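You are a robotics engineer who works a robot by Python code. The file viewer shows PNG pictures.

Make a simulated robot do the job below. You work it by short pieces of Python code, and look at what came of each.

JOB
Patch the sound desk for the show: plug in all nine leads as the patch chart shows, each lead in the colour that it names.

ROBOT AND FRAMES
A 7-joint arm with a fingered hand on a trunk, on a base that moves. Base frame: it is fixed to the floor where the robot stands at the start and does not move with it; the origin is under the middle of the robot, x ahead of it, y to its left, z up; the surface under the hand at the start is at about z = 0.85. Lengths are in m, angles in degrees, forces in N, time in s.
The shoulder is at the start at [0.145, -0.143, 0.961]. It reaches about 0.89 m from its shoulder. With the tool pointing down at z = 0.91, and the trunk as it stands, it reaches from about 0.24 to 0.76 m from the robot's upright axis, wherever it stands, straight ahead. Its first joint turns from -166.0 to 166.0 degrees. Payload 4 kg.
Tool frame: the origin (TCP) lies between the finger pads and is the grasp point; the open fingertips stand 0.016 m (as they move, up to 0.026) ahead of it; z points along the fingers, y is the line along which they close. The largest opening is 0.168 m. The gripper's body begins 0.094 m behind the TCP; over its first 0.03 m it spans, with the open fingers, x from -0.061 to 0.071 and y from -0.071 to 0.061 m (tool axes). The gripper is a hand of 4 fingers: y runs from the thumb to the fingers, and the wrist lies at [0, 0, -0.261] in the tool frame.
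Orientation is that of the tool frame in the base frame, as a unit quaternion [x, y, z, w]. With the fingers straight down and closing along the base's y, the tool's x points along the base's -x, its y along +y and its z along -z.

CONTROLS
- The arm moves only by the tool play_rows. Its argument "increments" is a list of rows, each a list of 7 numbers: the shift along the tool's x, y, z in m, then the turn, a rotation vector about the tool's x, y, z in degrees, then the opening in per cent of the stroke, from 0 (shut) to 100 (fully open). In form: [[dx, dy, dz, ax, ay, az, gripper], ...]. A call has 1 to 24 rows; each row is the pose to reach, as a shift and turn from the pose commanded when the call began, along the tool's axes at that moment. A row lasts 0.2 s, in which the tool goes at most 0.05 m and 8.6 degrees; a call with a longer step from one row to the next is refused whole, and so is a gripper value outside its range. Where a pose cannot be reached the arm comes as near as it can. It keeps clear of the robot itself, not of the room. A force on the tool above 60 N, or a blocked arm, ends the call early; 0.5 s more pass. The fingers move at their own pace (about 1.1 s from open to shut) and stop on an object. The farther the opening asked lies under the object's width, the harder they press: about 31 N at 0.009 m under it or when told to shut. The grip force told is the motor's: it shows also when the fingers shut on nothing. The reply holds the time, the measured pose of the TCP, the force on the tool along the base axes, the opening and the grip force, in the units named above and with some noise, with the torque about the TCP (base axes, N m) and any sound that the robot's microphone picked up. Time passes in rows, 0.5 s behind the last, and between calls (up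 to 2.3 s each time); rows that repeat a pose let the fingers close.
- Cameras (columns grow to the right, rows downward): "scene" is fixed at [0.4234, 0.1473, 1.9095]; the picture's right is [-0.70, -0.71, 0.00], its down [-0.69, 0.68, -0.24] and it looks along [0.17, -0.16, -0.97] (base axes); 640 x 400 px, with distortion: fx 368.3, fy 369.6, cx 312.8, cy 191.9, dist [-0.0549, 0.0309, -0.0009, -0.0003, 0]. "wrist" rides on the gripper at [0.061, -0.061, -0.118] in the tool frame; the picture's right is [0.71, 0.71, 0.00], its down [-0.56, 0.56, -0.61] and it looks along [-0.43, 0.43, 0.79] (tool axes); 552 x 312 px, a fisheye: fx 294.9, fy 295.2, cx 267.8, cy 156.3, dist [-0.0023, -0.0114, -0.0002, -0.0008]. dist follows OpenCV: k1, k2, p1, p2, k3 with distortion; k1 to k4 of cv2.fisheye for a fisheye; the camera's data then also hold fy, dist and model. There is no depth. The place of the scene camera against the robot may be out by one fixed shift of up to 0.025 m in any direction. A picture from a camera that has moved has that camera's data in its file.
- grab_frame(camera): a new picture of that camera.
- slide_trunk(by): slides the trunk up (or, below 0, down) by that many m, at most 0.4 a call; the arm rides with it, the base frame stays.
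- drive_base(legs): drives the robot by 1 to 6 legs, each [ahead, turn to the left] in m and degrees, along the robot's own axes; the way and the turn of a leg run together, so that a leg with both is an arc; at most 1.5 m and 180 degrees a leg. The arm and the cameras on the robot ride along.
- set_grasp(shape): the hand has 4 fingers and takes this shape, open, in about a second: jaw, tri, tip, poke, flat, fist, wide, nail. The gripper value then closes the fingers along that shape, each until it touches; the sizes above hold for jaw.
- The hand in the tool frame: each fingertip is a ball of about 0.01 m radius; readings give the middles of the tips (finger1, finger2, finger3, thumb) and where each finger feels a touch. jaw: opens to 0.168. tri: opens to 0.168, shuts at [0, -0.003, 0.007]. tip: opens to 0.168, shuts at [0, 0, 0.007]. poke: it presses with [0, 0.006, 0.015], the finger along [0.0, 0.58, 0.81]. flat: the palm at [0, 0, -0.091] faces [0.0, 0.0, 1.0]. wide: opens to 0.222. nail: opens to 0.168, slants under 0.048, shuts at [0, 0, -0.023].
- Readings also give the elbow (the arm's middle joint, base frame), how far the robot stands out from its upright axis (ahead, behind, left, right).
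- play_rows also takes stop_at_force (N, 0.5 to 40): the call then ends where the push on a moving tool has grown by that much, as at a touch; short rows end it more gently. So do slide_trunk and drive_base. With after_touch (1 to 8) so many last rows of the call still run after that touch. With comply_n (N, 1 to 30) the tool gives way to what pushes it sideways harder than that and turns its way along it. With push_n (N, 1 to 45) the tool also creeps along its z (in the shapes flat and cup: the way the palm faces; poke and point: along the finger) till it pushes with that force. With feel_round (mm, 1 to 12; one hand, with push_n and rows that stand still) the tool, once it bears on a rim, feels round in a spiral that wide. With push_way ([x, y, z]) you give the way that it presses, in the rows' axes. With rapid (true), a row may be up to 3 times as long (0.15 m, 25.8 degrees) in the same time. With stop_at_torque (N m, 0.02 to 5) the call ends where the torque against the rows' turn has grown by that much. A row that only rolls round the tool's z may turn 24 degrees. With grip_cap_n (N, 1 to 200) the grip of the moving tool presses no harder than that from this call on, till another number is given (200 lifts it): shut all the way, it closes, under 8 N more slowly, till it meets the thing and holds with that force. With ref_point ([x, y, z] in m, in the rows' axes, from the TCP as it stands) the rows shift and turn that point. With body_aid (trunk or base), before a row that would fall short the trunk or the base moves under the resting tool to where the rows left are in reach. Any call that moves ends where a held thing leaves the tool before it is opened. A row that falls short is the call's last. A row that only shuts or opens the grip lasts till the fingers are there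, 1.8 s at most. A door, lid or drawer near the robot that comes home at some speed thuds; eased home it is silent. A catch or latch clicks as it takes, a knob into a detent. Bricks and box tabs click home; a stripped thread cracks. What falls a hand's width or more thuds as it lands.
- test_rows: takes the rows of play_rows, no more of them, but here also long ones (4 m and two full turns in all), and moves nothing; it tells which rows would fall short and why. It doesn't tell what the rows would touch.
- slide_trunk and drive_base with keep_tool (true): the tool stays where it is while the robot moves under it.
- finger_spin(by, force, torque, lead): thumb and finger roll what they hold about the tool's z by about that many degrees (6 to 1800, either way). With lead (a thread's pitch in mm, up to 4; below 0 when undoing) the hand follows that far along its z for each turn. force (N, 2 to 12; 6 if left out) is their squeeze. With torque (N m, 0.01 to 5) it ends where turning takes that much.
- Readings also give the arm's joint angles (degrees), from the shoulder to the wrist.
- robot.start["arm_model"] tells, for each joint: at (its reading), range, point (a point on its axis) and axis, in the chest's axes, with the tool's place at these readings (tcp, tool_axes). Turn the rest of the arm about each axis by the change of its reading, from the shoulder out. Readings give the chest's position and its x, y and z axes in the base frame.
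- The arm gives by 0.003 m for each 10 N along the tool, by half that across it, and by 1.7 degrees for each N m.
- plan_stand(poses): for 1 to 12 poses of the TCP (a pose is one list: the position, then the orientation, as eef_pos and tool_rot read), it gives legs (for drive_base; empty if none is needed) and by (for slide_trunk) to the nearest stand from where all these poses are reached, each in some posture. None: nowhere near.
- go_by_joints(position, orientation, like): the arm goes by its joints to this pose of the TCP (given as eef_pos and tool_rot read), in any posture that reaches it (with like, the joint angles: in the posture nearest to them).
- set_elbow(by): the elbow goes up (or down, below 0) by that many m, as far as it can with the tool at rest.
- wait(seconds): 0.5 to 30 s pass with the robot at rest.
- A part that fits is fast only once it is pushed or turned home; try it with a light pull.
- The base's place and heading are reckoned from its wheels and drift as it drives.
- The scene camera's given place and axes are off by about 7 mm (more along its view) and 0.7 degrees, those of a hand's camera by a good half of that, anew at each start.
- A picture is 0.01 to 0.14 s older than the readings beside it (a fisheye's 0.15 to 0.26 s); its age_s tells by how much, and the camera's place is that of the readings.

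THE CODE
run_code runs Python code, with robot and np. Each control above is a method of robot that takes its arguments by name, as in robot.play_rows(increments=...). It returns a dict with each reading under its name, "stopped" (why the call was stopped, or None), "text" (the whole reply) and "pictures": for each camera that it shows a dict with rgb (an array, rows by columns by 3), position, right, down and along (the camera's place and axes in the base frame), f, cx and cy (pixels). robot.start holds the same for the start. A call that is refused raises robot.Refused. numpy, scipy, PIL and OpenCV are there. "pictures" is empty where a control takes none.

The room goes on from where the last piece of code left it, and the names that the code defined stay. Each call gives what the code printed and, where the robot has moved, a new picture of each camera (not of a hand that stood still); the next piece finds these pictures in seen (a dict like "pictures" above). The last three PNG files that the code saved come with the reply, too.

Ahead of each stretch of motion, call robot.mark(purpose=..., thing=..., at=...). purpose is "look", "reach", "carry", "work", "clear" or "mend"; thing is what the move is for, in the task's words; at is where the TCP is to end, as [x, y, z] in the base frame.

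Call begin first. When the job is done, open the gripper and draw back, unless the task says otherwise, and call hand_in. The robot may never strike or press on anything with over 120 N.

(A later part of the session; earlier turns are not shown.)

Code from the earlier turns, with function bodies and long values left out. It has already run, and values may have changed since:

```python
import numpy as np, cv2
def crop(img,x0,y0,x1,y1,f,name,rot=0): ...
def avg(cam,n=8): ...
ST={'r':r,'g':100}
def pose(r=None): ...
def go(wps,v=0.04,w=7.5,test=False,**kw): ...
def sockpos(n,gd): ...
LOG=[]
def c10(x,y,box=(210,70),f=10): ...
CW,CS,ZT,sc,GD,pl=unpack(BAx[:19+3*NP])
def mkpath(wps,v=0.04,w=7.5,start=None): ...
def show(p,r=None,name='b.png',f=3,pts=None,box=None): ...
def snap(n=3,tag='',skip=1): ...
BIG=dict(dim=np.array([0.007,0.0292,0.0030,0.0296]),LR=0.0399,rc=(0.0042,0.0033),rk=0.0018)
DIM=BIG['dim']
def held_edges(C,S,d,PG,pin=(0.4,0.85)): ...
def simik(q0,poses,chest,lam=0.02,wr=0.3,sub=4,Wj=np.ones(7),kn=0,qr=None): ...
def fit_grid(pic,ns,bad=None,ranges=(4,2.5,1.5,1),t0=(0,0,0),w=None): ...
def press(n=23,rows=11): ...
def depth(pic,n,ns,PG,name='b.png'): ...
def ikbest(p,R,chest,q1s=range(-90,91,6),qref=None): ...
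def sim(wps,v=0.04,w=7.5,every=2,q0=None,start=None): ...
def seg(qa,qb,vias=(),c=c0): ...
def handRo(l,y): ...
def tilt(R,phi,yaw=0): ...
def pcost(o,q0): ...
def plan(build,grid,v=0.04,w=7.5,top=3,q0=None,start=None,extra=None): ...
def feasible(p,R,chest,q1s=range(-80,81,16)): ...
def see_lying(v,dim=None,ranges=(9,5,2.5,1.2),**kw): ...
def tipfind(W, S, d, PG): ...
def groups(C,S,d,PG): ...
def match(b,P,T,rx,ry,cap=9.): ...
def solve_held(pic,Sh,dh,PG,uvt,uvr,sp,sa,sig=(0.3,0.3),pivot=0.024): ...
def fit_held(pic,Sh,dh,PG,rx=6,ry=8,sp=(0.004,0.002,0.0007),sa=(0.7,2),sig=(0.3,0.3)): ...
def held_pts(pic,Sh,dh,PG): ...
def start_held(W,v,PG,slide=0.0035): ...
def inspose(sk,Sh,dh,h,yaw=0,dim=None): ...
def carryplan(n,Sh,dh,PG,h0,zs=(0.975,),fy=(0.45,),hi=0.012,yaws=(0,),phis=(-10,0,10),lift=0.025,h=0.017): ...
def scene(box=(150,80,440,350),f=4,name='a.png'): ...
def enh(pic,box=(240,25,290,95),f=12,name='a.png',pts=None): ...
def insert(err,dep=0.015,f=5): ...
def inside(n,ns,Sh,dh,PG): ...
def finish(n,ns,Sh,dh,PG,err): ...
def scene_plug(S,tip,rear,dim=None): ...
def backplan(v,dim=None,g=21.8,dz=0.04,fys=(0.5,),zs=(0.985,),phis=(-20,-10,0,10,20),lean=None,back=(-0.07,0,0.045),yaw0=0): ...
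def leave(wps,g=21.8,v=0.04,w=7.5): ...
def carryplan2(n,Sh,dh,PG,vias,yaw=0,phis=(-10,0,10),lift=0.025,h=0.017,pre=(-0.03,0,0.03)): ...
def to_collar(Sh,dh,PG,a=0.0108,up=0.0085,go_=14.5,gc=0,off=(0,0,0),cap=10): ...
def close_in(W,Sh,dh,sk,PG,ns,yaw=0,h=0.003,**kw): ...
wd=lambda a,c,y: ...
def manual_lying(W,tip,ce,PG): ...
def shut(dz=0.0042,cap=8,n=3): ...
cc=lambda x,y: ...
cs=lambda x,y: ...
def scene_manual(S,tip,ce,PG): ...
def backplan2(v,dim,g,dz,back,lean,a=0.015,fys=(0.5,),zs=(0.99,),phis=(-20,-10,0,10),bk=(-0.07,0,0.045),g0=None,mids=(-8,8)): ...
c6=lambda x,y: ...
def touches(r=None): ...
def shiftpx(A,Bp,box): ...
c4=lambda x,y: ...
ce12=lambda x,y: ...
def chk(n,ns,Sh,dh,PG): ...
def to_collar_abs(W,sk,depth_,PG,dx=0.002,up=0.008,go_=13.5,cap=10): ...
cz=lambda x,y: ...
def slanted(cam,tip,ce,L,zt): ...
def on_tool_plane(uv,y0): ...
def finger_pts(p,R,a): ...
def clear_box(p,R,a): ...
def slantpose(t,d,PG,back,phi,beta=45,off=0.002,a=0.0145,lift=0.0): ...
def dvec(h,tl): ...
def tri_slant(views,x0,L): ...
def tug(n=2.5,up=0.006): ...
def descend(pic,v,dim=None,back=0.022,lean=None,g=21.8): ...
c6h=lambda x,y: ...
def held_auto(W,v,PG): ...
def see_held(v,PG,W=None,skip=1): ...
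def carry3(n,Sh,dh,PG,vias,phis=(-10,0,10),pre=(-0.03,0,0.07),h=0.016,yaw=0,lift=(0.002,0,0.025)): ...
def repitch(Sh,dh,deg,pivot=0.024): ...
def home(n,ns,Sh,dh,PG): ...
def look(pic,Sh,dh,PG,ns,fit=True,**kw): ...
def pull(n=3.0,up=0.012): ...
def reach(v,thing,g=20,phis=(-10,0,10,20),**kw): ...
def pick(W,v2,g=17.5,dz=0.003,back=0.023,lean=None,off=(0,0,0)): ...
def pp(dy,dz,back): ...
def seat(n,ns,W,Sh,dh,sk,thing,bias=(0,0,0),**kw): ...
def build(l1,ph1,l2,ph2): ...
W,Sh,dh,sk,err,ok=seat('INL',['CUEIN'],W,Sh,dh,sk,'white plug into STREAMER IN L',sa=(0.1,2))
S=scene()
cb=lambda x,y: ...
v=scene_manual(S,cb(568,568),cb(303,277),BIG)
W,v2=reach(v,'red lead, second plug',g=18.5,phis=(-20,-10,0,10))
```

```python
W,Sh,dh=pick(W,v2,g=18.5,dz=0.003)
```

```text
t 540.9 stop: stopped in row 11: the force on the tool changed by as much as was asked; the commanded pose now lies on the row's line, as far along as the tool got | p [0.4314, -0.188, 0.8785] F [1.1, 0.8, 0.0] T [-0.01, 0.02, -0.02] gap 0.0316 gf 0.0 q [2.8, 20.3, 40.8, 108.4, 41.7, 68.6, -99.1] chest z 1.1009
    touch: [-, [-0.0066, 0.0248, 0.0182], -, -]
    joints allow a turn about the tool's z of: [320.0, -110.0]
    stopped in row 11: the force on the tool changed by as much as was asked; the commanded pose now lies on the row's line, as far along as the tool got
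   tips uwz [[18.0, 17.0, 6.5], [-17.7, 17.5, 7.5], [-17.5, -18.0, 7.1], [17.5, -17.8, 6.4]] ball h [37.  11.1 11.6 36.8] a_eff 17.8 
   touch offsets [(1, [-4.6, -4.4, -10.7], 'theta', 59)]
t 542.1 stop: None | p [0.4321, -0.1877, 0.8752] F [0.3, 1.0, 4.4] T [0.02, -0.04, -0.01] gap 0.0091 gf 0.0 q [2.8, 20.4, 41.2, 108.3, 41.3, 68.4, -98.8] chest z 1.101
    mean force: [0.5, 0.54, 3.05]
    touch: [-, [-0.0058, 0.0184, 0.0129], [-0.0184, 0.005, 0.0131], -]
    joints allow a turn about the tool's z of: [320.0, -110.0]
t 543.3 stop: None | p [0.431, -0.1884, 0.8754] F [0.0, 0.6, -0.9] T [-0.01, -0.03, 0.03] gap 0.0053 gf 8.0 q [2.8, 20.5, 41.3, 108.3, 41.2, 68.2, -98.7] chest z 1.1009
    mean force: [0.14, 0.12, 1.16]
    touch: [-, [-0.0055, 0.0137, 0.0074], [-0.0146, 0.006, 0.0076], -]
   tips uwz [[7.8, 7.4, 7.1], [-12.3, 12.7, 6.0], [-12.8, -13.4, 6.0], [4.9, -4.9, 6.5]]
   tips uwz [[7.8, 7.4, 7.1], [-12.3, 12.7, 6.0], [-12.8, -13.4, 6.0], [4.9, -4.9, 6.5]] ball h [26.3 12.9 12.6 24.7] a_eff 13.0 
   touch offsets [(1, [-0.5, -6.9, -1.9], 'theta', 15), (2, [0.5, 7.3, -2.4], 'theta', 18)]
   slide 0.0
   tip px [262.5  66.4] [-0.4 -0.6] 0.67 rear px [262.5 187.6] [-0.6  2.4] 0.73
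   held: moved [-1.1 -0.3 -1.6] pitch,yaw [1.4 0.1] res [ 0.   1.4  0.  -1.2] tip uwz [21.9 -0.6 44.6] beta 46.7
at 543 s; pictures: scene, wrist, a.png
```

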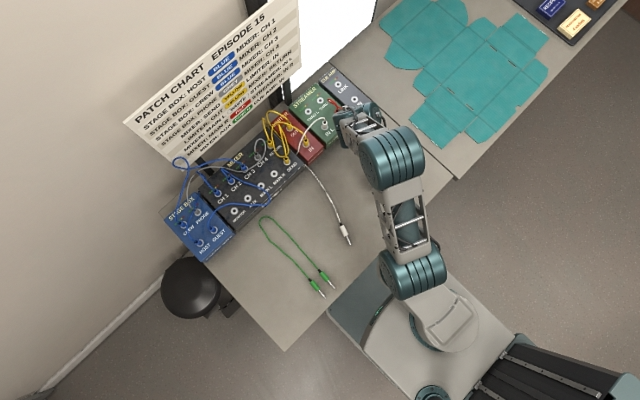

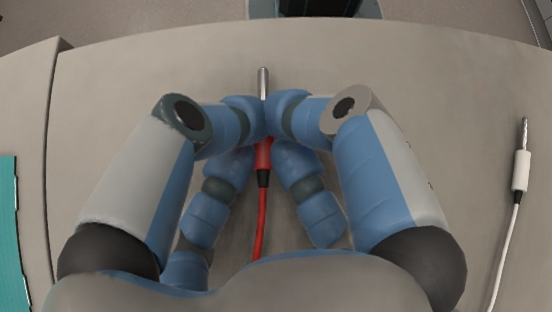

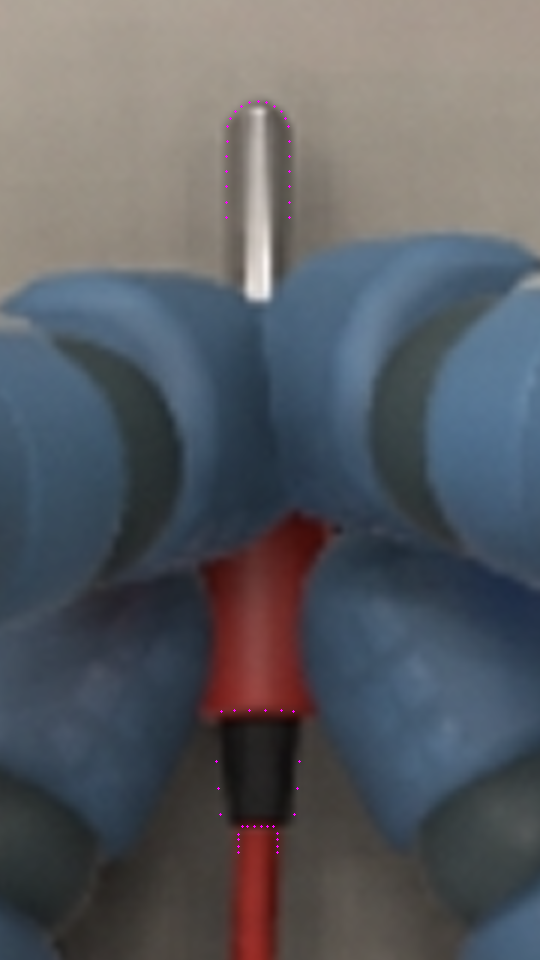

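```python
Sh,dh=solve_held(W,*start_held(W,v2,BIG,0.0),BIG,c6h(259,99),c6h(256,824),(0.004,0.002,0.0005),(0.4,2))
wps=carry3('MAINR',Sh,dh,BIG,[((0.505,-0.15,1.02),10,-8),((0.63,-0.03,1.11),-24,-6)],phis=(-10,0,10,20))
r=ST['r']; ps=mkpath(wps,0.035,6.5); o=simik(np.array(r['joint angles']),ps,np.array(r['chest position']),sub=2); print(o.round(0))
P=np.array([p+R@(Sh-dh*0.04) for p,R,g in ps]); print(np.c_[P,np.linalg.norm(P-(sockpos('INR',GD)+[0,0,0.04]),axis=1)].round(3))
```

```text
held: moved [-0.7 -0.4 -1.2] pitch,yaw [0.7 0.3] res [-0.   2.2  0.  -1.8] tip uwz [21.6 -0.5 45.7] beta 46.0
   cost 315 (0, 0) rows 21 end [-30.  45.   1. 145. -10. -10. -58.   0.] max|q5| 44.0 min q4 108.0 max q6 74.0 err 0.0
[[   3.   20.   41.  108.   42.   69.  -99.    0.]
 [   4.   18.   39.  108.   44.   71. -101.    0.]
 [   3.   20.   35.  110.   44.   71. -102.    0.]
 [   1.   24.   27.  113.   40.   70. -100.    0.]
 [  -1.   28.   19.  114.   36.   71.  -98.    0.]
 [  -4.   32.   12.  115.   31.   72.  -95.    0.]
 [  -6.   36.    7.  114.   25.   74.  -91.    0.]
 [  -9.   40.    2.  114.   17.   74.  -84.    0.]
 [ -11.   44.   -2.  113.    7.   74.  -77.    0.]
 [ -13.   46.   -6.  112.   -2.   73.  -69.    0.]
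 [ -15.   47.   -8.  111.  -10.   71.  -61.    0.]
 [ -18.   47.  -10.  111.  -13.   67.  -55.    0.]
 [ -20.   46.  -12.  112.  -14.   62.  -51.    0.]
 [ -24.   46.  -15.  115.  -12.   55.  -50.    0.]
 [ -27.   47.  -17.  123.  -12.   44.  -51.    0.]
 [ -30.   47.  -17.  132.  -11.   30.  -52.    0.]
 [ -30.   47.  -16.  140.  -11.   15.  -55.    0.]
 [ -30.   46.  -11.  142.  -11.    7.  -56.    0.]
 [ -30.   46.   -7.  144.  -10.   -0.  -56.    0.]
 [ -30.   45.   -2.  145.  -10.   -7.  -57.    0.]
 [ -30.   45.    1.  145.  -10.  -10.  -58.    0.]]
[[ 0.453 -0.191  0.862  0.267]
 [ 0.454 -0.191  0.874  0.263]
 [ 0.457 -0.191  0.889  0.256]
 [ 0.466 -0.188  0.911  0.244]
 [ 0.479 -0.183  0.937  0.229]
 [ 0.495 -0.175  0.964  0.215]
 [ 0.513 -0.166  0.99   0.204]
 [ 0.53  -0.157  1.014  0.198]
 [ 0.549 -0.144  1.037  0.196]
 [ 0.572 -0.125  1.06   0.199]
 [ 0.597 -0.103  1.084  0.209]
 [ 0.621 -0.079  1.104  0.226]
 [ 0.642 -0.054  1.118  0.245]
 [ 0.656 -0.031  1.124  0.262]
 [ 0.665 -0.003  1.11   0.272]
 [ 0.672  0.024  1.081  0.277]
 [ 0.679  0.035  1.055  0.274]
 [ 0.687  0.035  1.035  0.266]
 [ 0.695  0.035  1.015  0.259]
 [ 0.703  0.035  0.997  0.255]
 [ 0.706  0.035  0.989  0.253]]
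at 543 s; pictures: none, as the robot has not moved
```

```python
robot.mark(purpose='carry',thing='red lead, second plug to MIXER MAIN R',at=[float(x) for x in wps[-1][0]])
r=go(wps,v=0.035,w=6.5); touches()
W=snap(1,'over')
Sh,dh,sk,err=look(W,Sh,dh,BIG,['MAINR','AUX','MON'])
```

```text
t 547.9 stop: None | p [0.6874, 0.0354, 0.9676] F [0.4, -0.6, 0.7] T [-0.01, 0.04, 0.02] gap 0.0052 gf 8.0 q [-37.0, 56.3, 3.1, 141.7, -14.0, -9.1, -60.9] chest z 1.1012
    touch: [-, [-0.0062, 0.0137, 0.0076], [-0.0154, 0.0057, 0.0068], -]
    joints allow a turn about the tool's z of: [230.0, -110.0]
   tips uwz [[7.8, 7.4, 7.1], [-12.3, 12.7, 6.0], [-12.8, -13.4, 6.0], [4.9, -4.9, 6.5]] ball h [107.5 122.7 123.1 110. ] a_eff 13.0 
   touch offsets [(1, [2.4, -7.4, 0.2], 'theta', -1), (2, [2.0, 6.5, 1.0], 'theta', -8)]
   tip px [262.7  66.1] [ 0.  -0.6] 0.46 rear px [262.7 188.2] [0.4 1.8] 0.56
   held: moved [-0.5  0.2 -0.3] pitch,yaw [ 0.5 -0.2] res [ 0.   3.1 -0.  -2.7] tip uwz [21.7 -0.5 44.7] beta 46.6
   grid [ 1.2 -0.5  0.3] sd [0.35 0.05 0.18] [0.01 0.   0.08] (72, 0.08) | tip-socket mm [-3.   0.8 16.7] axis [-0.008  0.005 -1.   ]
at 548 s; pictures: scene, wrist, b.png
```

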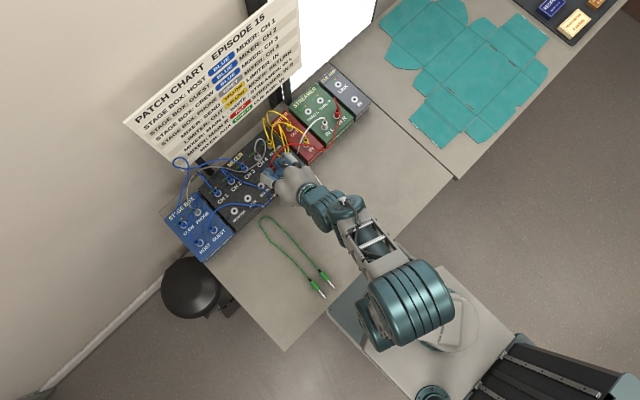

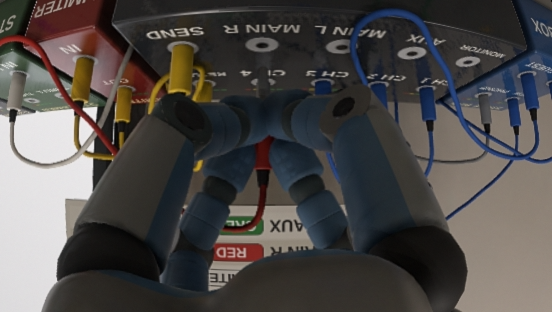

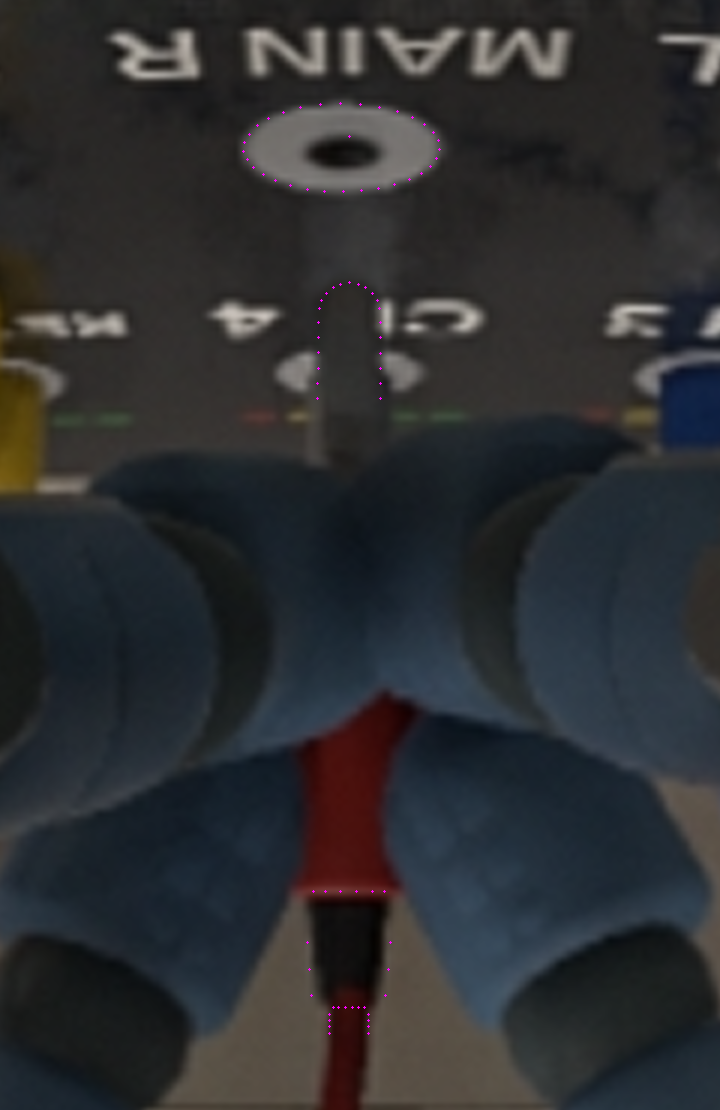

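```python
Sh,dh=solve_held(W,Sh,dh,BIG,np.array([262.7,66.1]),np.array([262.4,186.7]),(0.002,0.002,0.0002),(0.01,2))
Sh,dh=repitch(Sh,dh,0.0)
robot.mark(purpose='work',thing='red plug into MIXER MAIN R',at=[float(x) for x in pose()[0]-[0,0,0.03]])
W,Sh,dh,sk,err=close_in(W,Sh,dh,sk,BIG,['MAINR','AUX','MON'],fit=False)
```

```text
held: moved [ 0.5 -0.1 -0.1] pitch,yaw [0.  0.1] res [ 0.   0.7  0.  -0.6] tip uwz [22.1 -0.5 45. ] beta 46.6
   beta 46.6
t 548.9 stop: None | p [0.6913, 0.0354, 0.9537] F [0.0, -1.4, 0.1] T [0.0, -0.04, 0.04] gap 0.0052 gf 7.6 q [-41.1, 61.9, 8.2, 139.5, -15.0, -11.9, -63.2] chest z 1.1011
    touch: [-, [-0.0051, 0.014, 0.008], [-0.0148, 0.0057, 0.0071], -]
    joints allow a turn about the tool's z of: [230.0, -110.0]
   grid [ 0.  -1.9  0.4] sd [0.37 0.05 0.16] [-0.03 -0.    0.03] (70, 0.11) | tip-socket mm [-0.2 -0.6  2.8] axis [-0.002 -0.001 -1.   ]
at 549 s; pictures: scene, wrist, b.png, c.png
```

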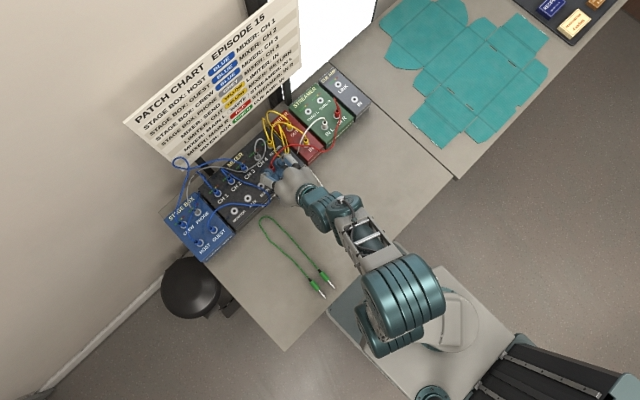

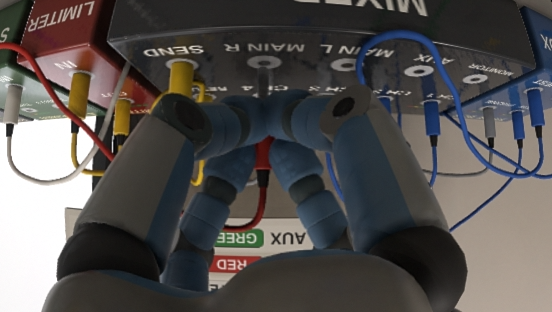

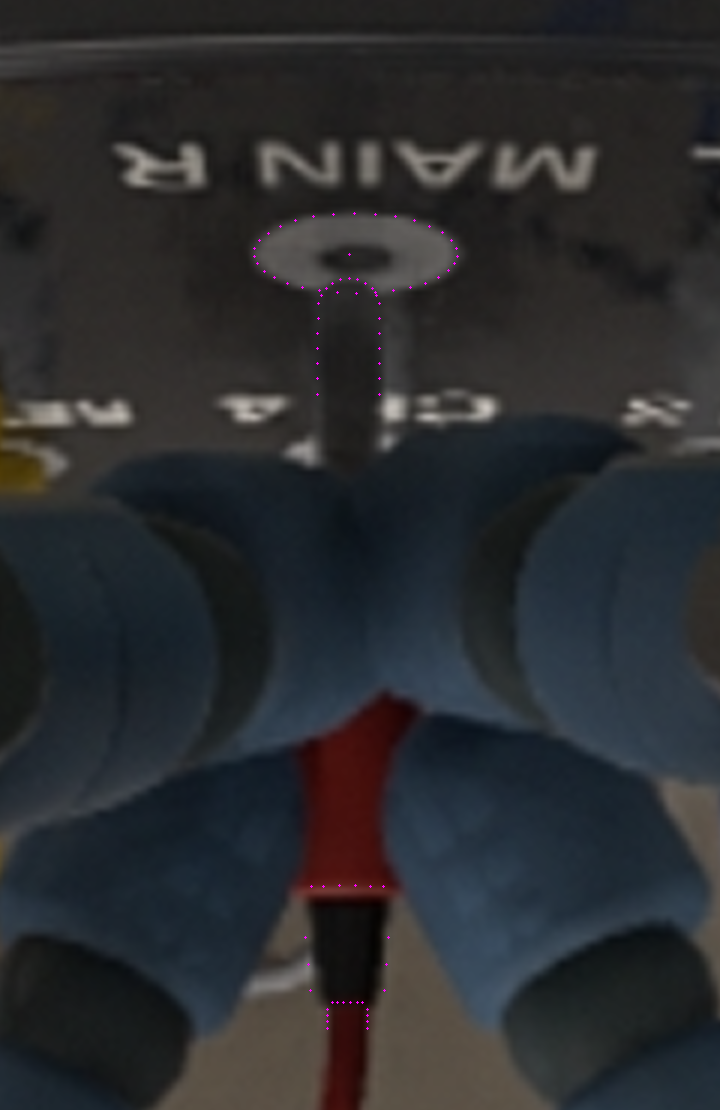

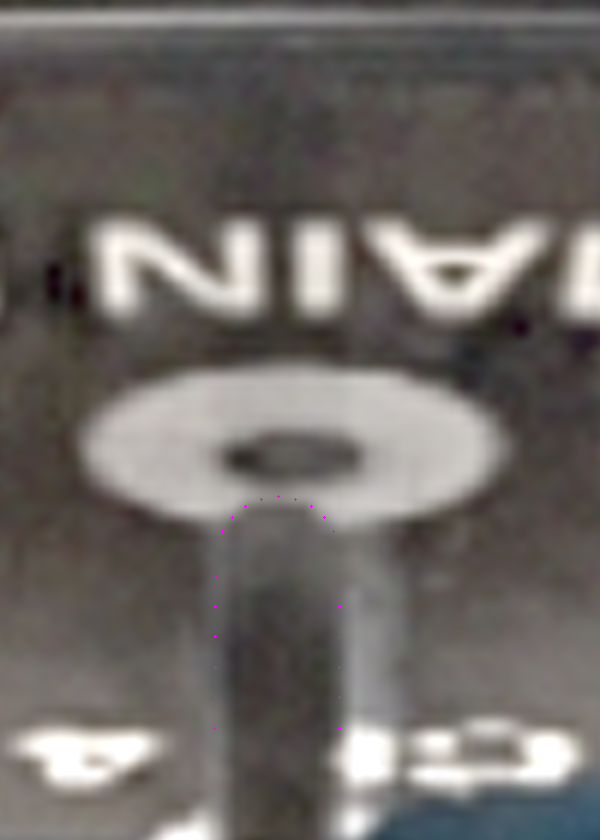

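```python
ok=finish('MAINR',['AUX','MON'],Sh,dh,BIG,err+[0.0003,0,0]); print(ok)
```

```text
t 550.9 stop: stopped in row 5: the force on the tool changed by as much as was asked; the commanded pose now lies on the row's line, as far along as the tool got | p [0.6904, 0.0357, 0.939] F [-1.9, 0.4, -0.1] T [-0.03, 0.0, -0.01] gap 0.0052 gf 7.4 q [-45.4, 67.7, 13.3, 137.6, -16.3, -14.9, -65.4] chest z 1.1014
    touch: [-, [-0.0062, 0.0133, 0.0079], [-0.015, 0.006, 0.007], -]
    joints allow a turn about the tool's z of: [230.0, -110.0]
    stopped in row 5: the force on the tool changed by as much as was asked; the commanded pose now lies on the row's line, as far along as the tool got
   tip-socket [ -0.1   0.5 -12.8] (48, 0.1) collar shift px [ 0.  -0.2] 0.61
   to collar [ 4.9 -0.7 17.3]
t 554.4 stop: None | p [0.6942, 0.035, 0.9561] F [-0.8, -0.7, 0.3] T [0.0, 0.06, 0.01] gap 0.0035 gf 9.9 q [-45.3, 67.2, 10.4, 136.2, -15.8, -10.8, -63.8] chest z 1.1014
    touch: [-, [-0.0037, 0.0102, 0.0082], [-0.0083, 0.0039, 0.0094], -]
    joints allow a turn about the tool's z of: [230.0, -110.0]
   tips uwz [[6.6, 6.0, 7.2], [-10.7, 10.0, 7.1], [-9.4, -10.7, 6.6], [6.1, -6.5, 5.6]]
t 556.9 stop: None | p [0.6925, 0.0348, 0.9375] F [-3.4, 1.1, 22.1] T [-0.02, -0.26, 0.04] gap 0.0027 gf 4.9 q [-44.8, 67.1, 14.8, 137.8, -16.9, -17.7, -66.1] chest z 1.1003
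    mean force: [-2.54, 0.73, 12.11]
    touch: [-, [-0.0015, 0.0102, 0.0103], [-0.0085, 0.0013, 0.0104], -]
    joints allow a turn about the tool's z of: [230.0, -110.0]
    heard: snap
   tips uwz [[6.6, 6.0, 7.2], [-10.8, 10.4, 7.8], [-11.2, -10.6, 6.5], [6.1, -6.5, 5.6]]
t 559.1 stop: None | p [0.6929, 0.0359, 0.9407] F [-1.0, -0.4, -1.3] T [-0.03, 0.11, -0.01] gap 0.0026 gf 7.1 q [-44.8, 66.6, 12.9, 137.2, -15.8, -14.0, -64.6] chest z 1.1
    mean force: [-0.36, -0.13, 0.22]
    touch: [-, [-0.0045, 0.0109, 0.0079], [-0.0091, 0.0049, 0.0085], -]
    joints allow a turn about the tool's z of: [230.0, -110.0]
   balls rel socket mm [[-15.2, 5.8, 26.0], [-3.7, 9.8, 38.2], [-3.8, -10.1, 38.1], [-16.0, -6.7, 27.6]] (52, 0.1)
True
at 559 s; pictures: scene, wrist, a.png, b.png
```

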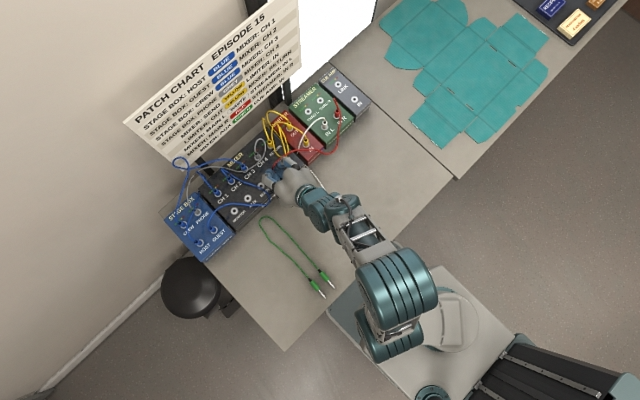

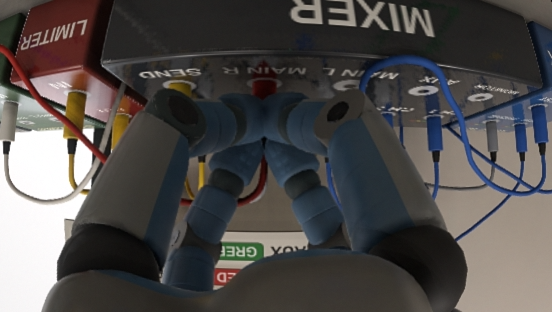

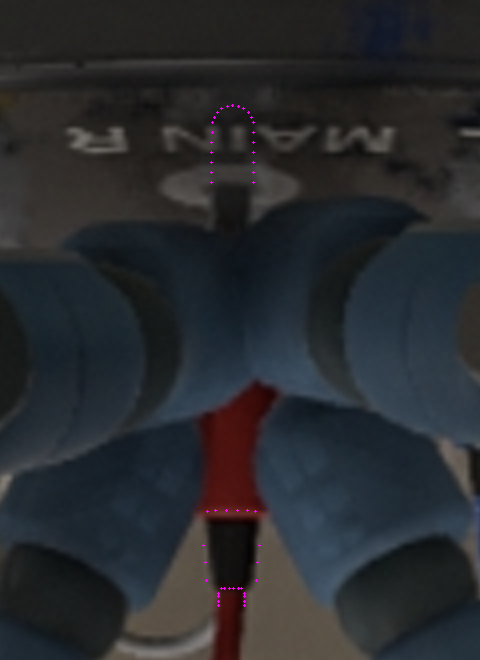

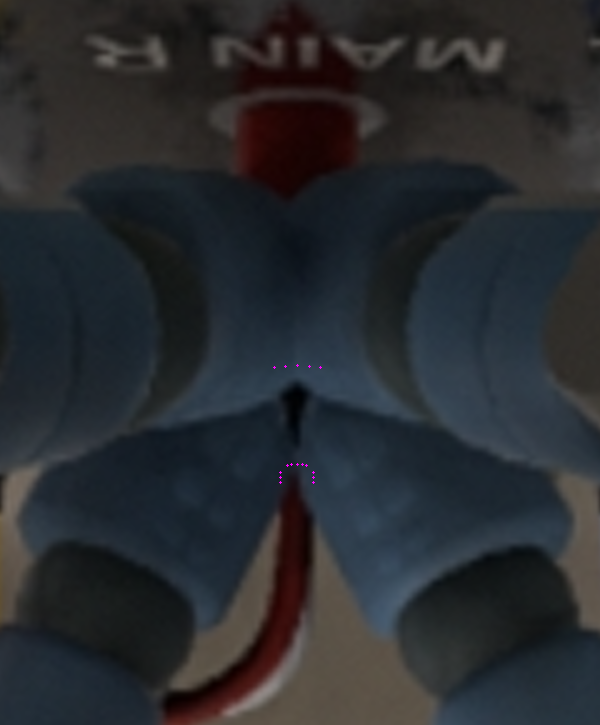

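```python
crop(S['rgb'],320,210,370,260,16,'b.png'); S_old=S
v=scene_manual(S,c4(803,660),c4(763,573),BIG)
S=scene()
wps,o=backplan2(v,DIM,18.5,0.04,0.022,45,g0=18.5,zs=(0.985,),phis=(-20,-10,0,10,20),mids=(8,-8))
print(o.round(0))
```

```text
scene manual [  0.4433   0.008  -20.6361] len 0.0673
   cost 200 (0.985, 0.5, 0, 8) rows 16 end [-30.  51.  34. 107.   4.  84. -50.   0.] max|q5| 17.0 min q4 107.0 max q6 84.0 err 0.0
   cost 202 (0.985, 0.5, 0, -8) rows 16 end [-30.  51.  34. 107.   4.  84. -50.   0.] max|q5| 17.0 min q4 107.0 max q6 84.0 err 0.0
   cost 206 (0.985, 0.5, 10, 8) rows 16 end [-26.  47.  32. 109.   1.  83. -47.   0.] max|q5| 19.0 min q4 109.0 max q6 83.0 err 0.0
[[-45.  67.  12. 138. -16. -14. -64.   0.]
 [-45.  69.   6. 140. -16.  -7. -64.   0.]
 [-46.  72.  -5. 143. -17.   3. -64.   0.]
 [-46.  73.  -9. 142. -16.  13. -63.   0.]
 [-46.  72.  -9. 138. -13.  24. -59.   0.]
 [-46.  70.  -7. 133. -11.  34. -57.   0.]
 [-45.  67.  -5. 128.  -9.  43. -55.   0.]
 [-44.  65.  -2. 124.  -6.  51. -54.   0.]
 [-43.  62.   1. 119.  -3.  59. -53.   0.]
 [-42.  59.   5. 115.   1.  66. -53.   0.]
 [-40.  57.   9. 113.   2.  72. -52.   0.]
 [-38.  56.  13. 111.   1.  77. -51.   0.]
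 [-35.  55.  18. 110.   2.  80. -50.   0.]
 [-33.  54.  24. 109.   2.  82. -50.   0.]
 [-31.  52.  30. 108.   4.  83. -50.   0.]
 [-30.  51.  34. 107.   4.  84. -50.   0.]]
at 559 s; pictures: b.png, a.png
```

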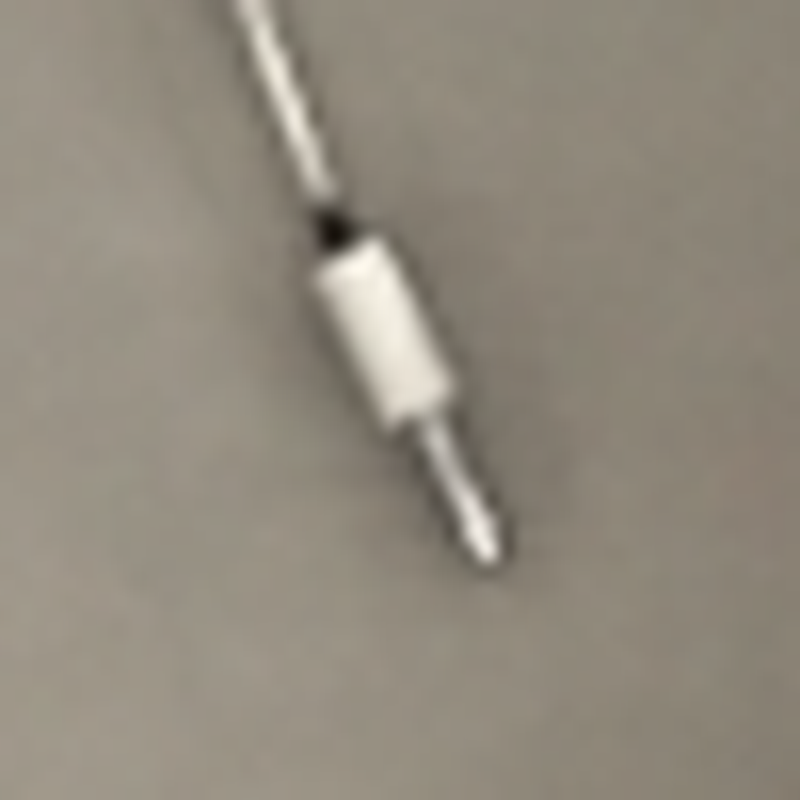

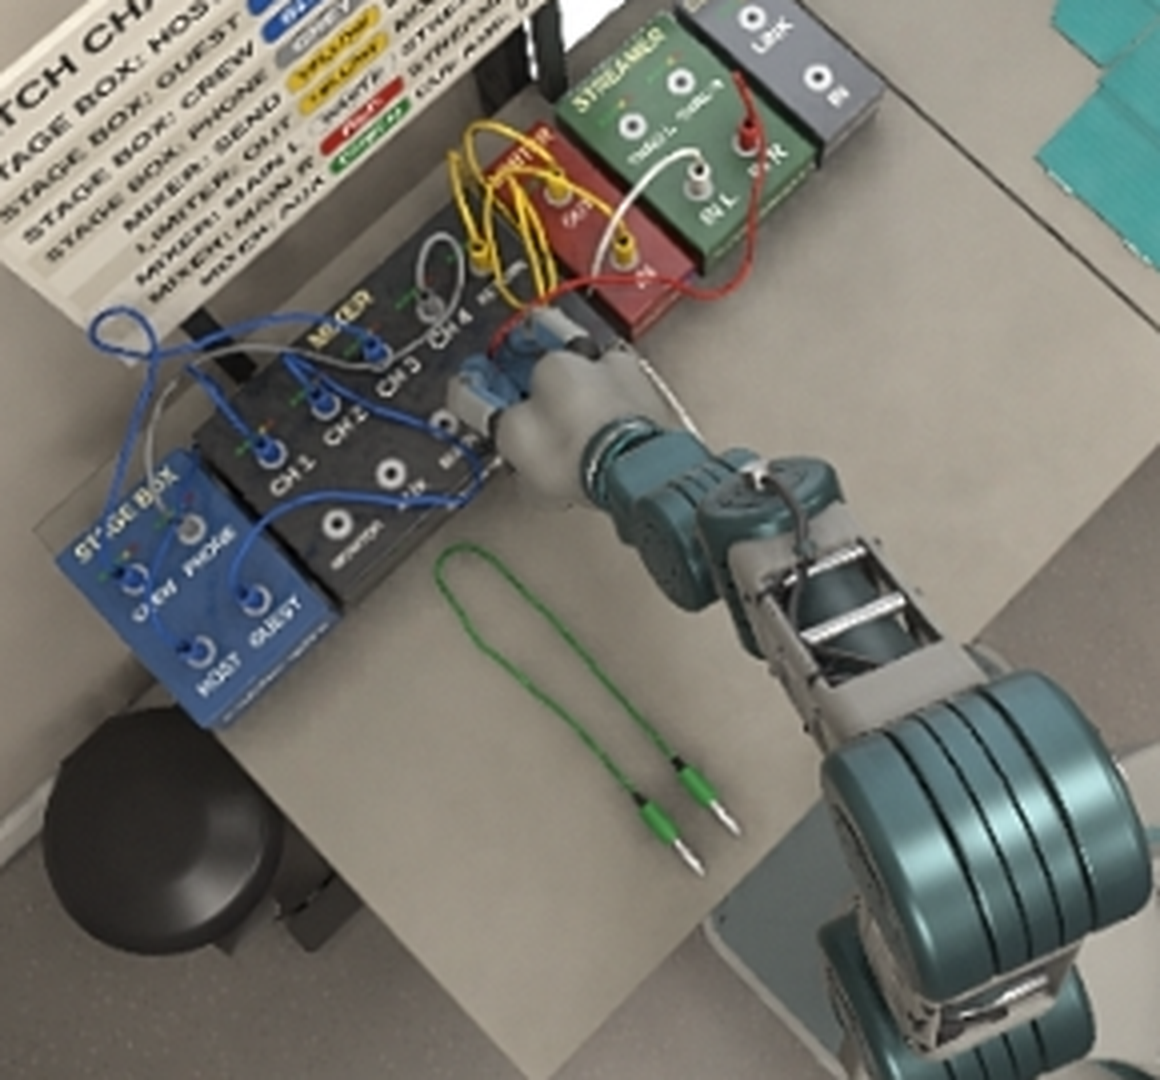

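```python
print([j['range'] for j in robot.start['arm_model']['joints']] if 'joints' in robot.start['arm_model'] else robot.start['arm_model'])
cb=lambda x,y:c10(x,y,(320,210),16)
v=scene_manual(S_old,cb(493,570),cb(325,205),BIG)
wps,o=backplan2(v,DIM,18.5,0.04,0.022,45,g0=18.5,zs=(0.985,),phis=(0,10,20),mids=(8,))
go(wps,test=True)
```

```text
{'at': [59.33, -50.42, -22.38, 98.6, -0.04, 103.77, -98.86], 'range': [[-164.0, 164.0], [-135.0, 135.0], [-84.0, 118.0], [2.0, 147.0], [-84.0, 84.0], [-115.0, 115.0], [-172.0, 172.0]], 'point': [[0.06, 0.0, -0.1597], [0.1447, -0.1428, -0.0797], [0.1447, -0.1428, 0.0001], [0.0789, -0.1324, 0.2563], [0.2734, -0.1629, 0.3415], [0.3453, -0.1741, 0.3594], [0.3453, -0.1741, 0.2894]], 'axis': [[0.0, 0.0, -1.0], [0.0, 0.0, -1.0], [0.1548, 0.9879, 0.0], [0.1548, 0.9879, 0.0], [0.2352, -0.0369, -0.9713], [0.154, 0.9881, -0.0002], [0.0, -0.0002, -1.0]], 'slides': [False, False, False, False, False, False, False], 'tcp': [0.3453, -0.1742, 0.0986], 'tool_axes': [[-1.0, 0.0, 0.0], [0.0, 1.0, -0.0002], [0.0, -0.0002, -1.0]]}
   scene manual [  0.4438   0.0086 -20.6044] len 0.0706
   cost 200 (0.985, 0.5, 0, 8) rows 16 end [-30.  51.  34. 107.   4.  84. -49.   0.] max|q5| 17.0 min q4 107.0 max q6 84.0 err 0.0
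   cost 206 (0.985, 0.5, 10, 8) rows 16 end [-27.  47.  33. 109.   1.  83. -46.   0.] max|q5| 19.0 min q4 109.0 max q6 83.0 err 0.0
   cost 228 (0.985, 0.5, 20, 8) rows 17 end [-24.  45.  32. 111.  -1.  83. -44.   0.] max|q5| 37.0 min q4 111.0 max q6 83.0 err 0.0
16 every row is in reach
fingertips at the last pose, as now bent (base frame): [[0.453, 0.012, 0.915], [0.465, 0.011, 0.903], [0.458, -0.008, 0.903], [0.449, -0.001, 0.915]]
at 559 s; pictures: scene, wrist
```

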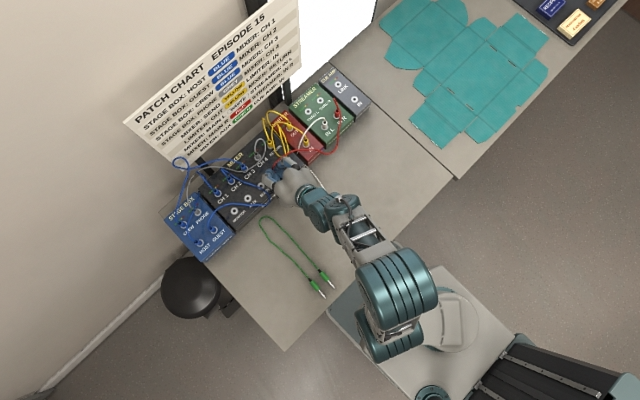

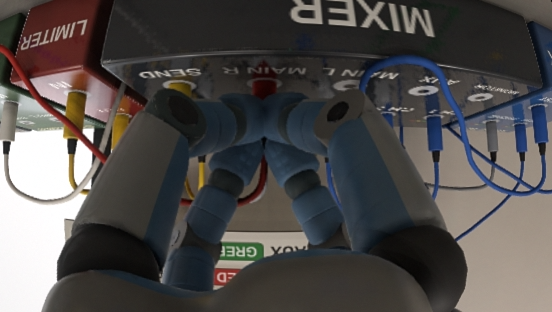

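```python
WMR=snap(1,'atMAINR',skip=0)
W,v2=reach(v,'white lead, second plug',g=18.5,phis=(0,))
```

```text
cost 200 (0.985, 0.5, 0, 8) rows 16 end [-30.  51.  34. 107.   4.  84. -49.   0.] max|q5| 17.0 min q4 107.0 max q6 84.0 err 0.0
t 563.6 stop: None | p [0.4591, 0.0015, 0.9135] F [-0.5, 0.0, 0.7] T [-0.02, 0.01, 0.01] gap 0.0316 gf 0.0 q [-35.3, 57.3, 36.1, 102.9, 9.3, 85.4, -55.3] chest z 1.1008
    joints allow a turn about the tool's z of: [290.0, -220.0]
   plug [  0.4444   0.0067 -19.8048] was [  0.4438   0.0086 -20.6044] (33, 0.26)
at 564 s; pictures: scene, wrist, b.png
```

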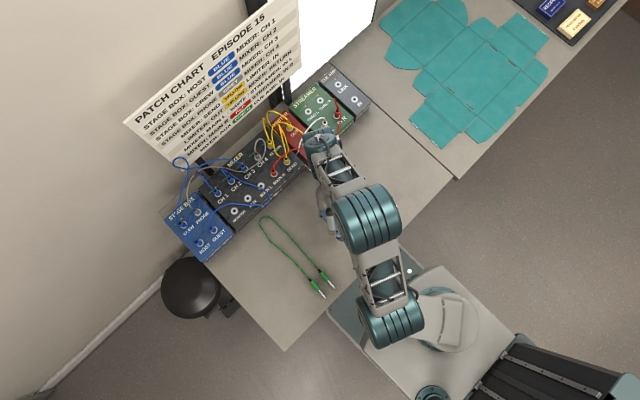

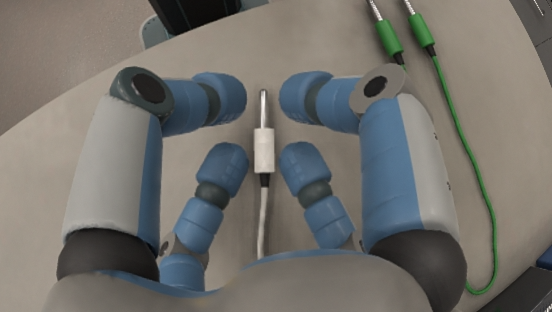

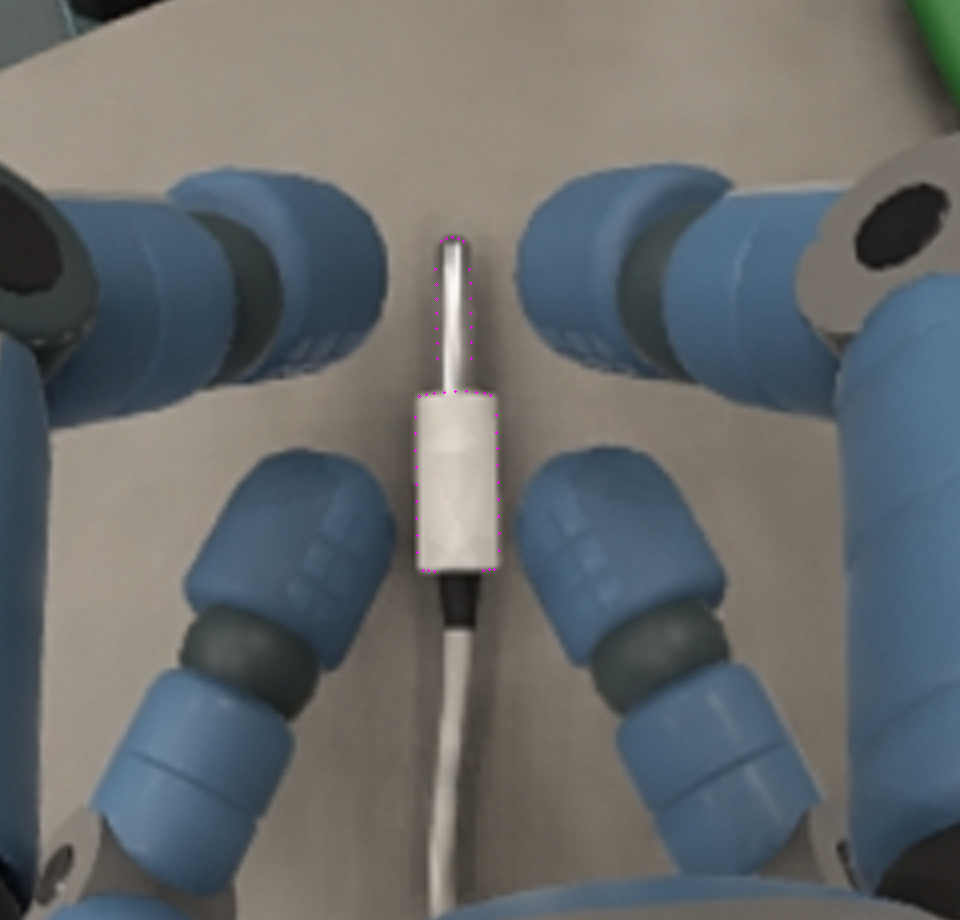

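```python
W,Sh,dh=pick(W,v2,g=18.5,dz=0.003)
S=avg('scene',3); crop(S['rgb'],215,150,295,225,12,'b.png'); crop(WMR['rgb'],310,40,490,200,6,'c.png')
```

```text
t 566.4 stop: stopped in row 11: the force on the tool changed by as much as was asked; the commanded pose now lies on the row's line, as far along as the tool got | p [0.4594, 0.0008, 0.8779] F [0.0, 0.1, 0.1] T [0.01, 0.0, 0.03] gap 0.0317 gf 0.0 q [-35.2, 56.4, 41.6, 102.5, 8.4, 80.6, -54.1] chest z 1.1007
    touch: [-, [-0.006, 0.0256, 0.0183], -, -]
    joints allow a turn about the tool's z of: [290.0, -220.0]
    stopped in row 11: the force on the tool changed by as much as was asked; the commanded pose now lies on the row's line, as far along as the tool got
   tips uwz [[18.1, 17.5, 5.8], [-16.5, 16.2, 5.6], [-17.5, -17.5, 6.2], [18.4, -17.7, 6.0]] ball h [36.9 12.6 11.7 37.2] a_eff 16.9 
   touch offsets [(1, [-5.3, -0.7, -13.1], 'theta', 68)]
t 567.6 stop: None | p [0.4596, 0.0018, 0.8765] F [-0.4, 1.4, 1.9] T [0.03, -0.01, 0.01] gap 0.011 gf 0.1 q [-35.1, 56.4, 41.9, 102.6, 8.5, 80.2, -54.2] chest z 1.1008
    mean force: [-0.27, 0.28, 1.84]
    touch: [-, [-0.0054, 0.0186, 0.0124], [-0.019, 0.0057, 0.0132], -]
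    joints allow a turn about the tool's z of: [290.0, -220.0]
t 568.9 stop: None | p [0.4598, 0.0017, 0.876] F [1.1, -0.1, -0.3] T [0.02, -0.03, 0.0] gap 0.0061 gf 7.8 q [-35.1, 56.4, 42.0, 102.6, 8.4, 80.2, -54.2] chest z 1.1008
    mean force: [-0.31, -0.01, 0.5]
    touch: [-, [-0.0053, 0.0148, 0.0068], [-0.015, 0.0067, 0.0072], -]
   tips uwz [[7.6, 7.9, 6.5], [-13.4, 13.6, 4.6], [-13.4, -13.2, 4.7], [5.2, -5.0, 7.4]]
   tips uwz [[7.6, 7.9, 6.5], [-13.4, 13.6, 4.6], [-13.4, -13.2, 4.7], [5.2, -5.0, 7.4]] ball h [27.1 13.6 13.8 24.9] a_eff 13.4 
   touch offsets [(1, [-3.3, -6.1, -2.0], 'theta', 16), (2, [2.1, 7.0, -3.2], 'theta', 24)]
   slide 0.0
   tip px [262.   67.3] [-0.8 -3.2] 0.69 rear px [262.5 188.5] [-0.6 -1.6] 0.73
   held: moved [ 1.  -0.3 -1.1] pitch,yaw [ 1.  -0.1] res [ 0.   1.   0.  -0.8] tip uwz [21.6 -0.9 44.1] beta 46.2
at 572 s; pictures: scene, wrist, a.png, b.png, c.png
```

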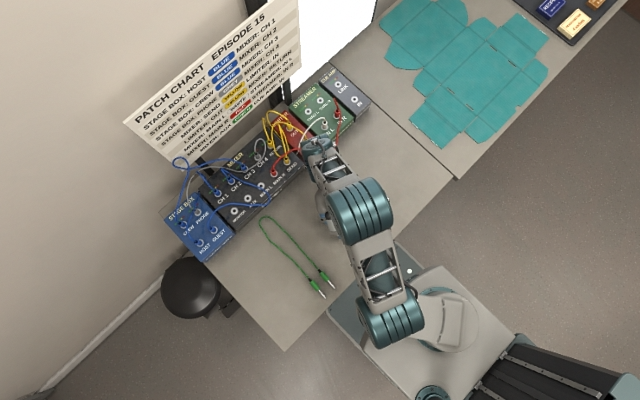

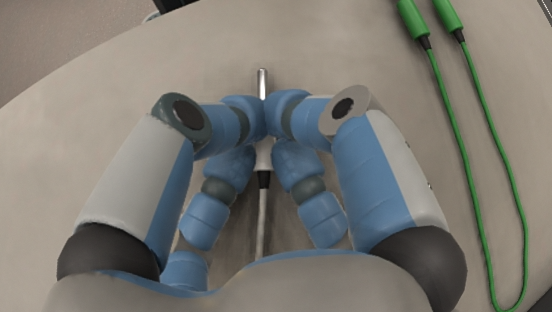

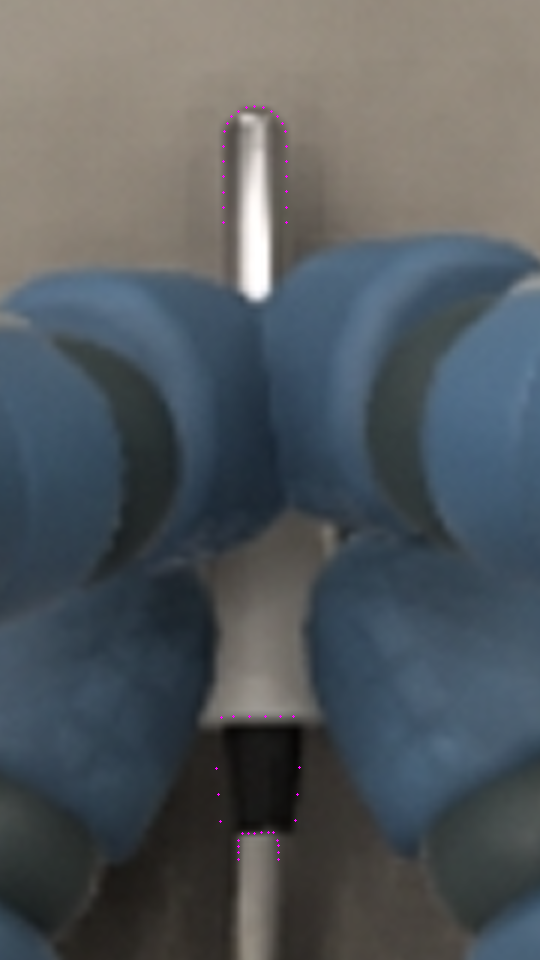

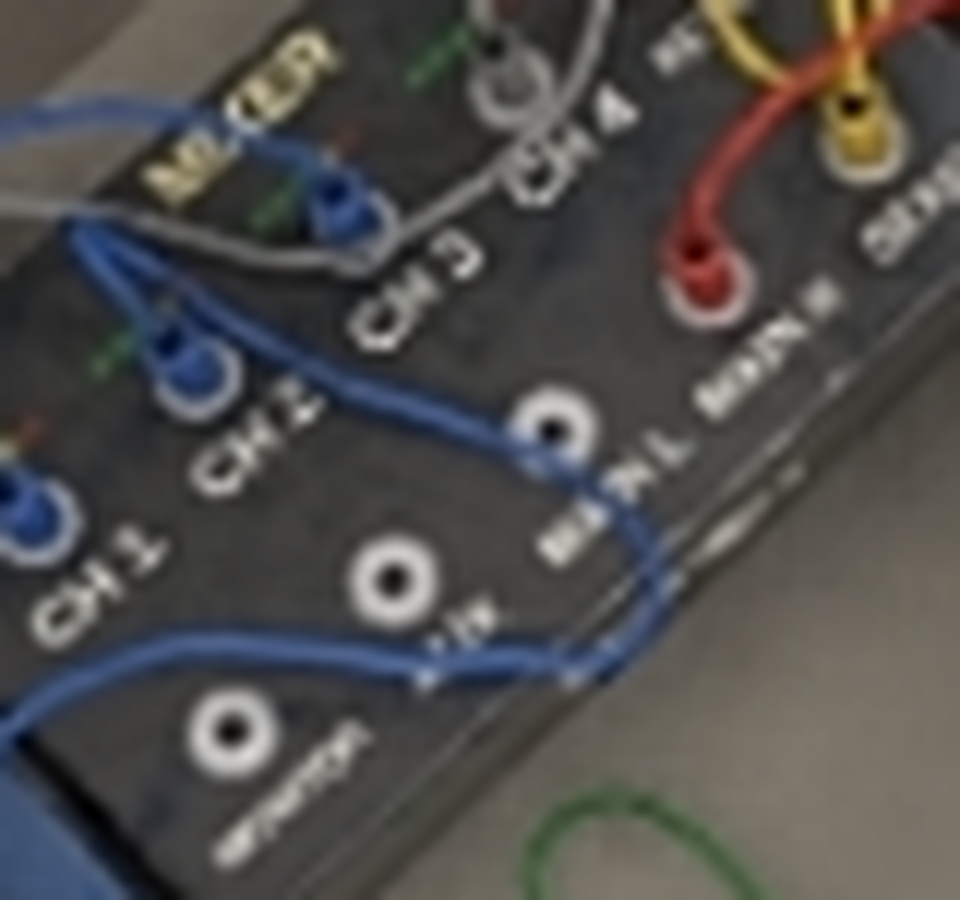

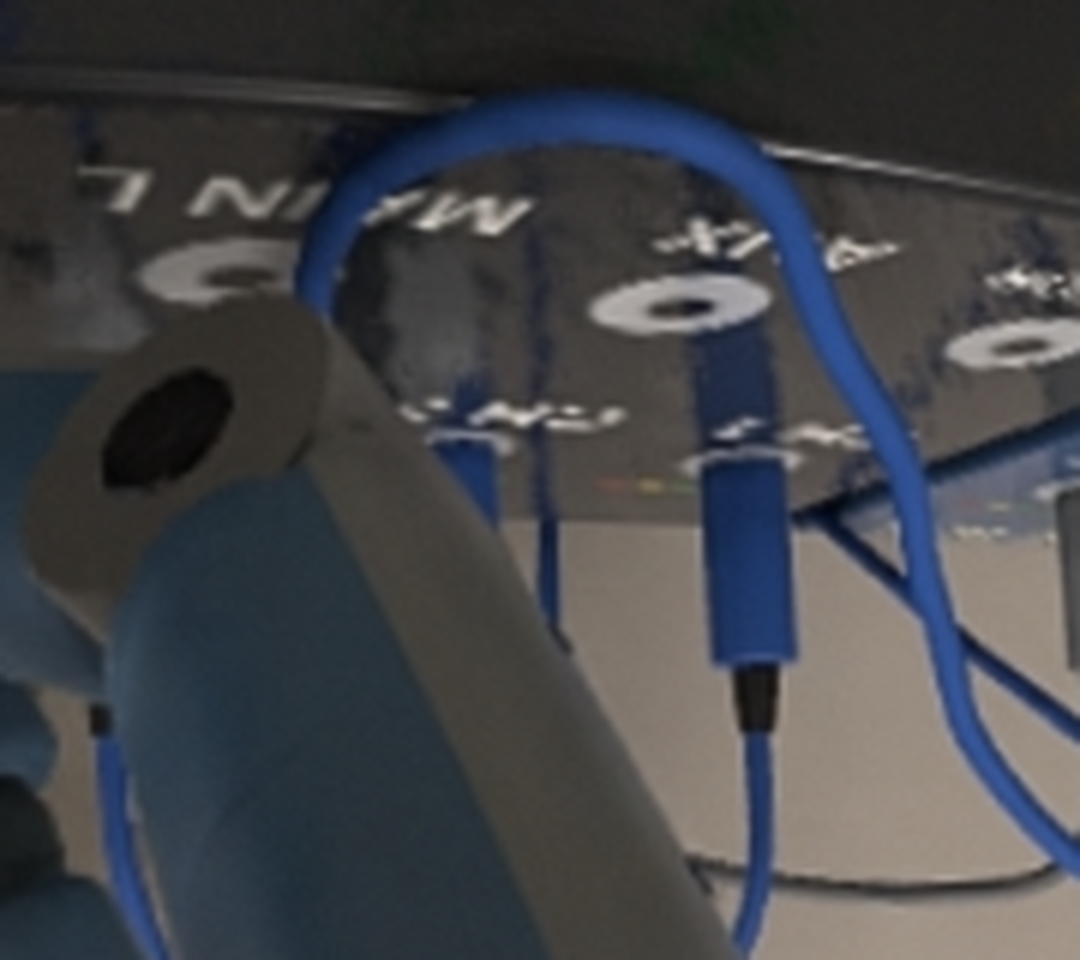

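```python
Sh,dh=solve_held(W,*start_held(W,v2,BIG,0.0),BIG,c6h(254,105),c6h(260,831),(0.004,0.002,0.0005),(0.4,2)); Wpick=W
```

```text
   held: moved [ 1.3 -0.2 -0.9] pitch,yaw [ 0.5 -0.3] res [ 0.   1.6 -0.  -1.3] tip uwz [21.4 -1.  44.9] beta 45.8
at 572 s; pictures: none, as the robot has not moved
```

```python
print([(i,p['tag']) for i,p in enumerate(LOG)][-12:])
Wo=[p for p in LOG if p['tag']=='over'][-1]
crop(Wo['rgb'],310,0,490,160,6,'c.png')
```

```text
[(138, 'near'), (139, 'in'), (140, 'home'), (141, 'pre'), (142, 'shut'), (143, 'over'), (144, 'near'), (145, 'in'), (146, 'home'), (147, 'atMAINR'), (148, 'pre'), (149, 'shut')]
at 572 s; pictures: c.png
```

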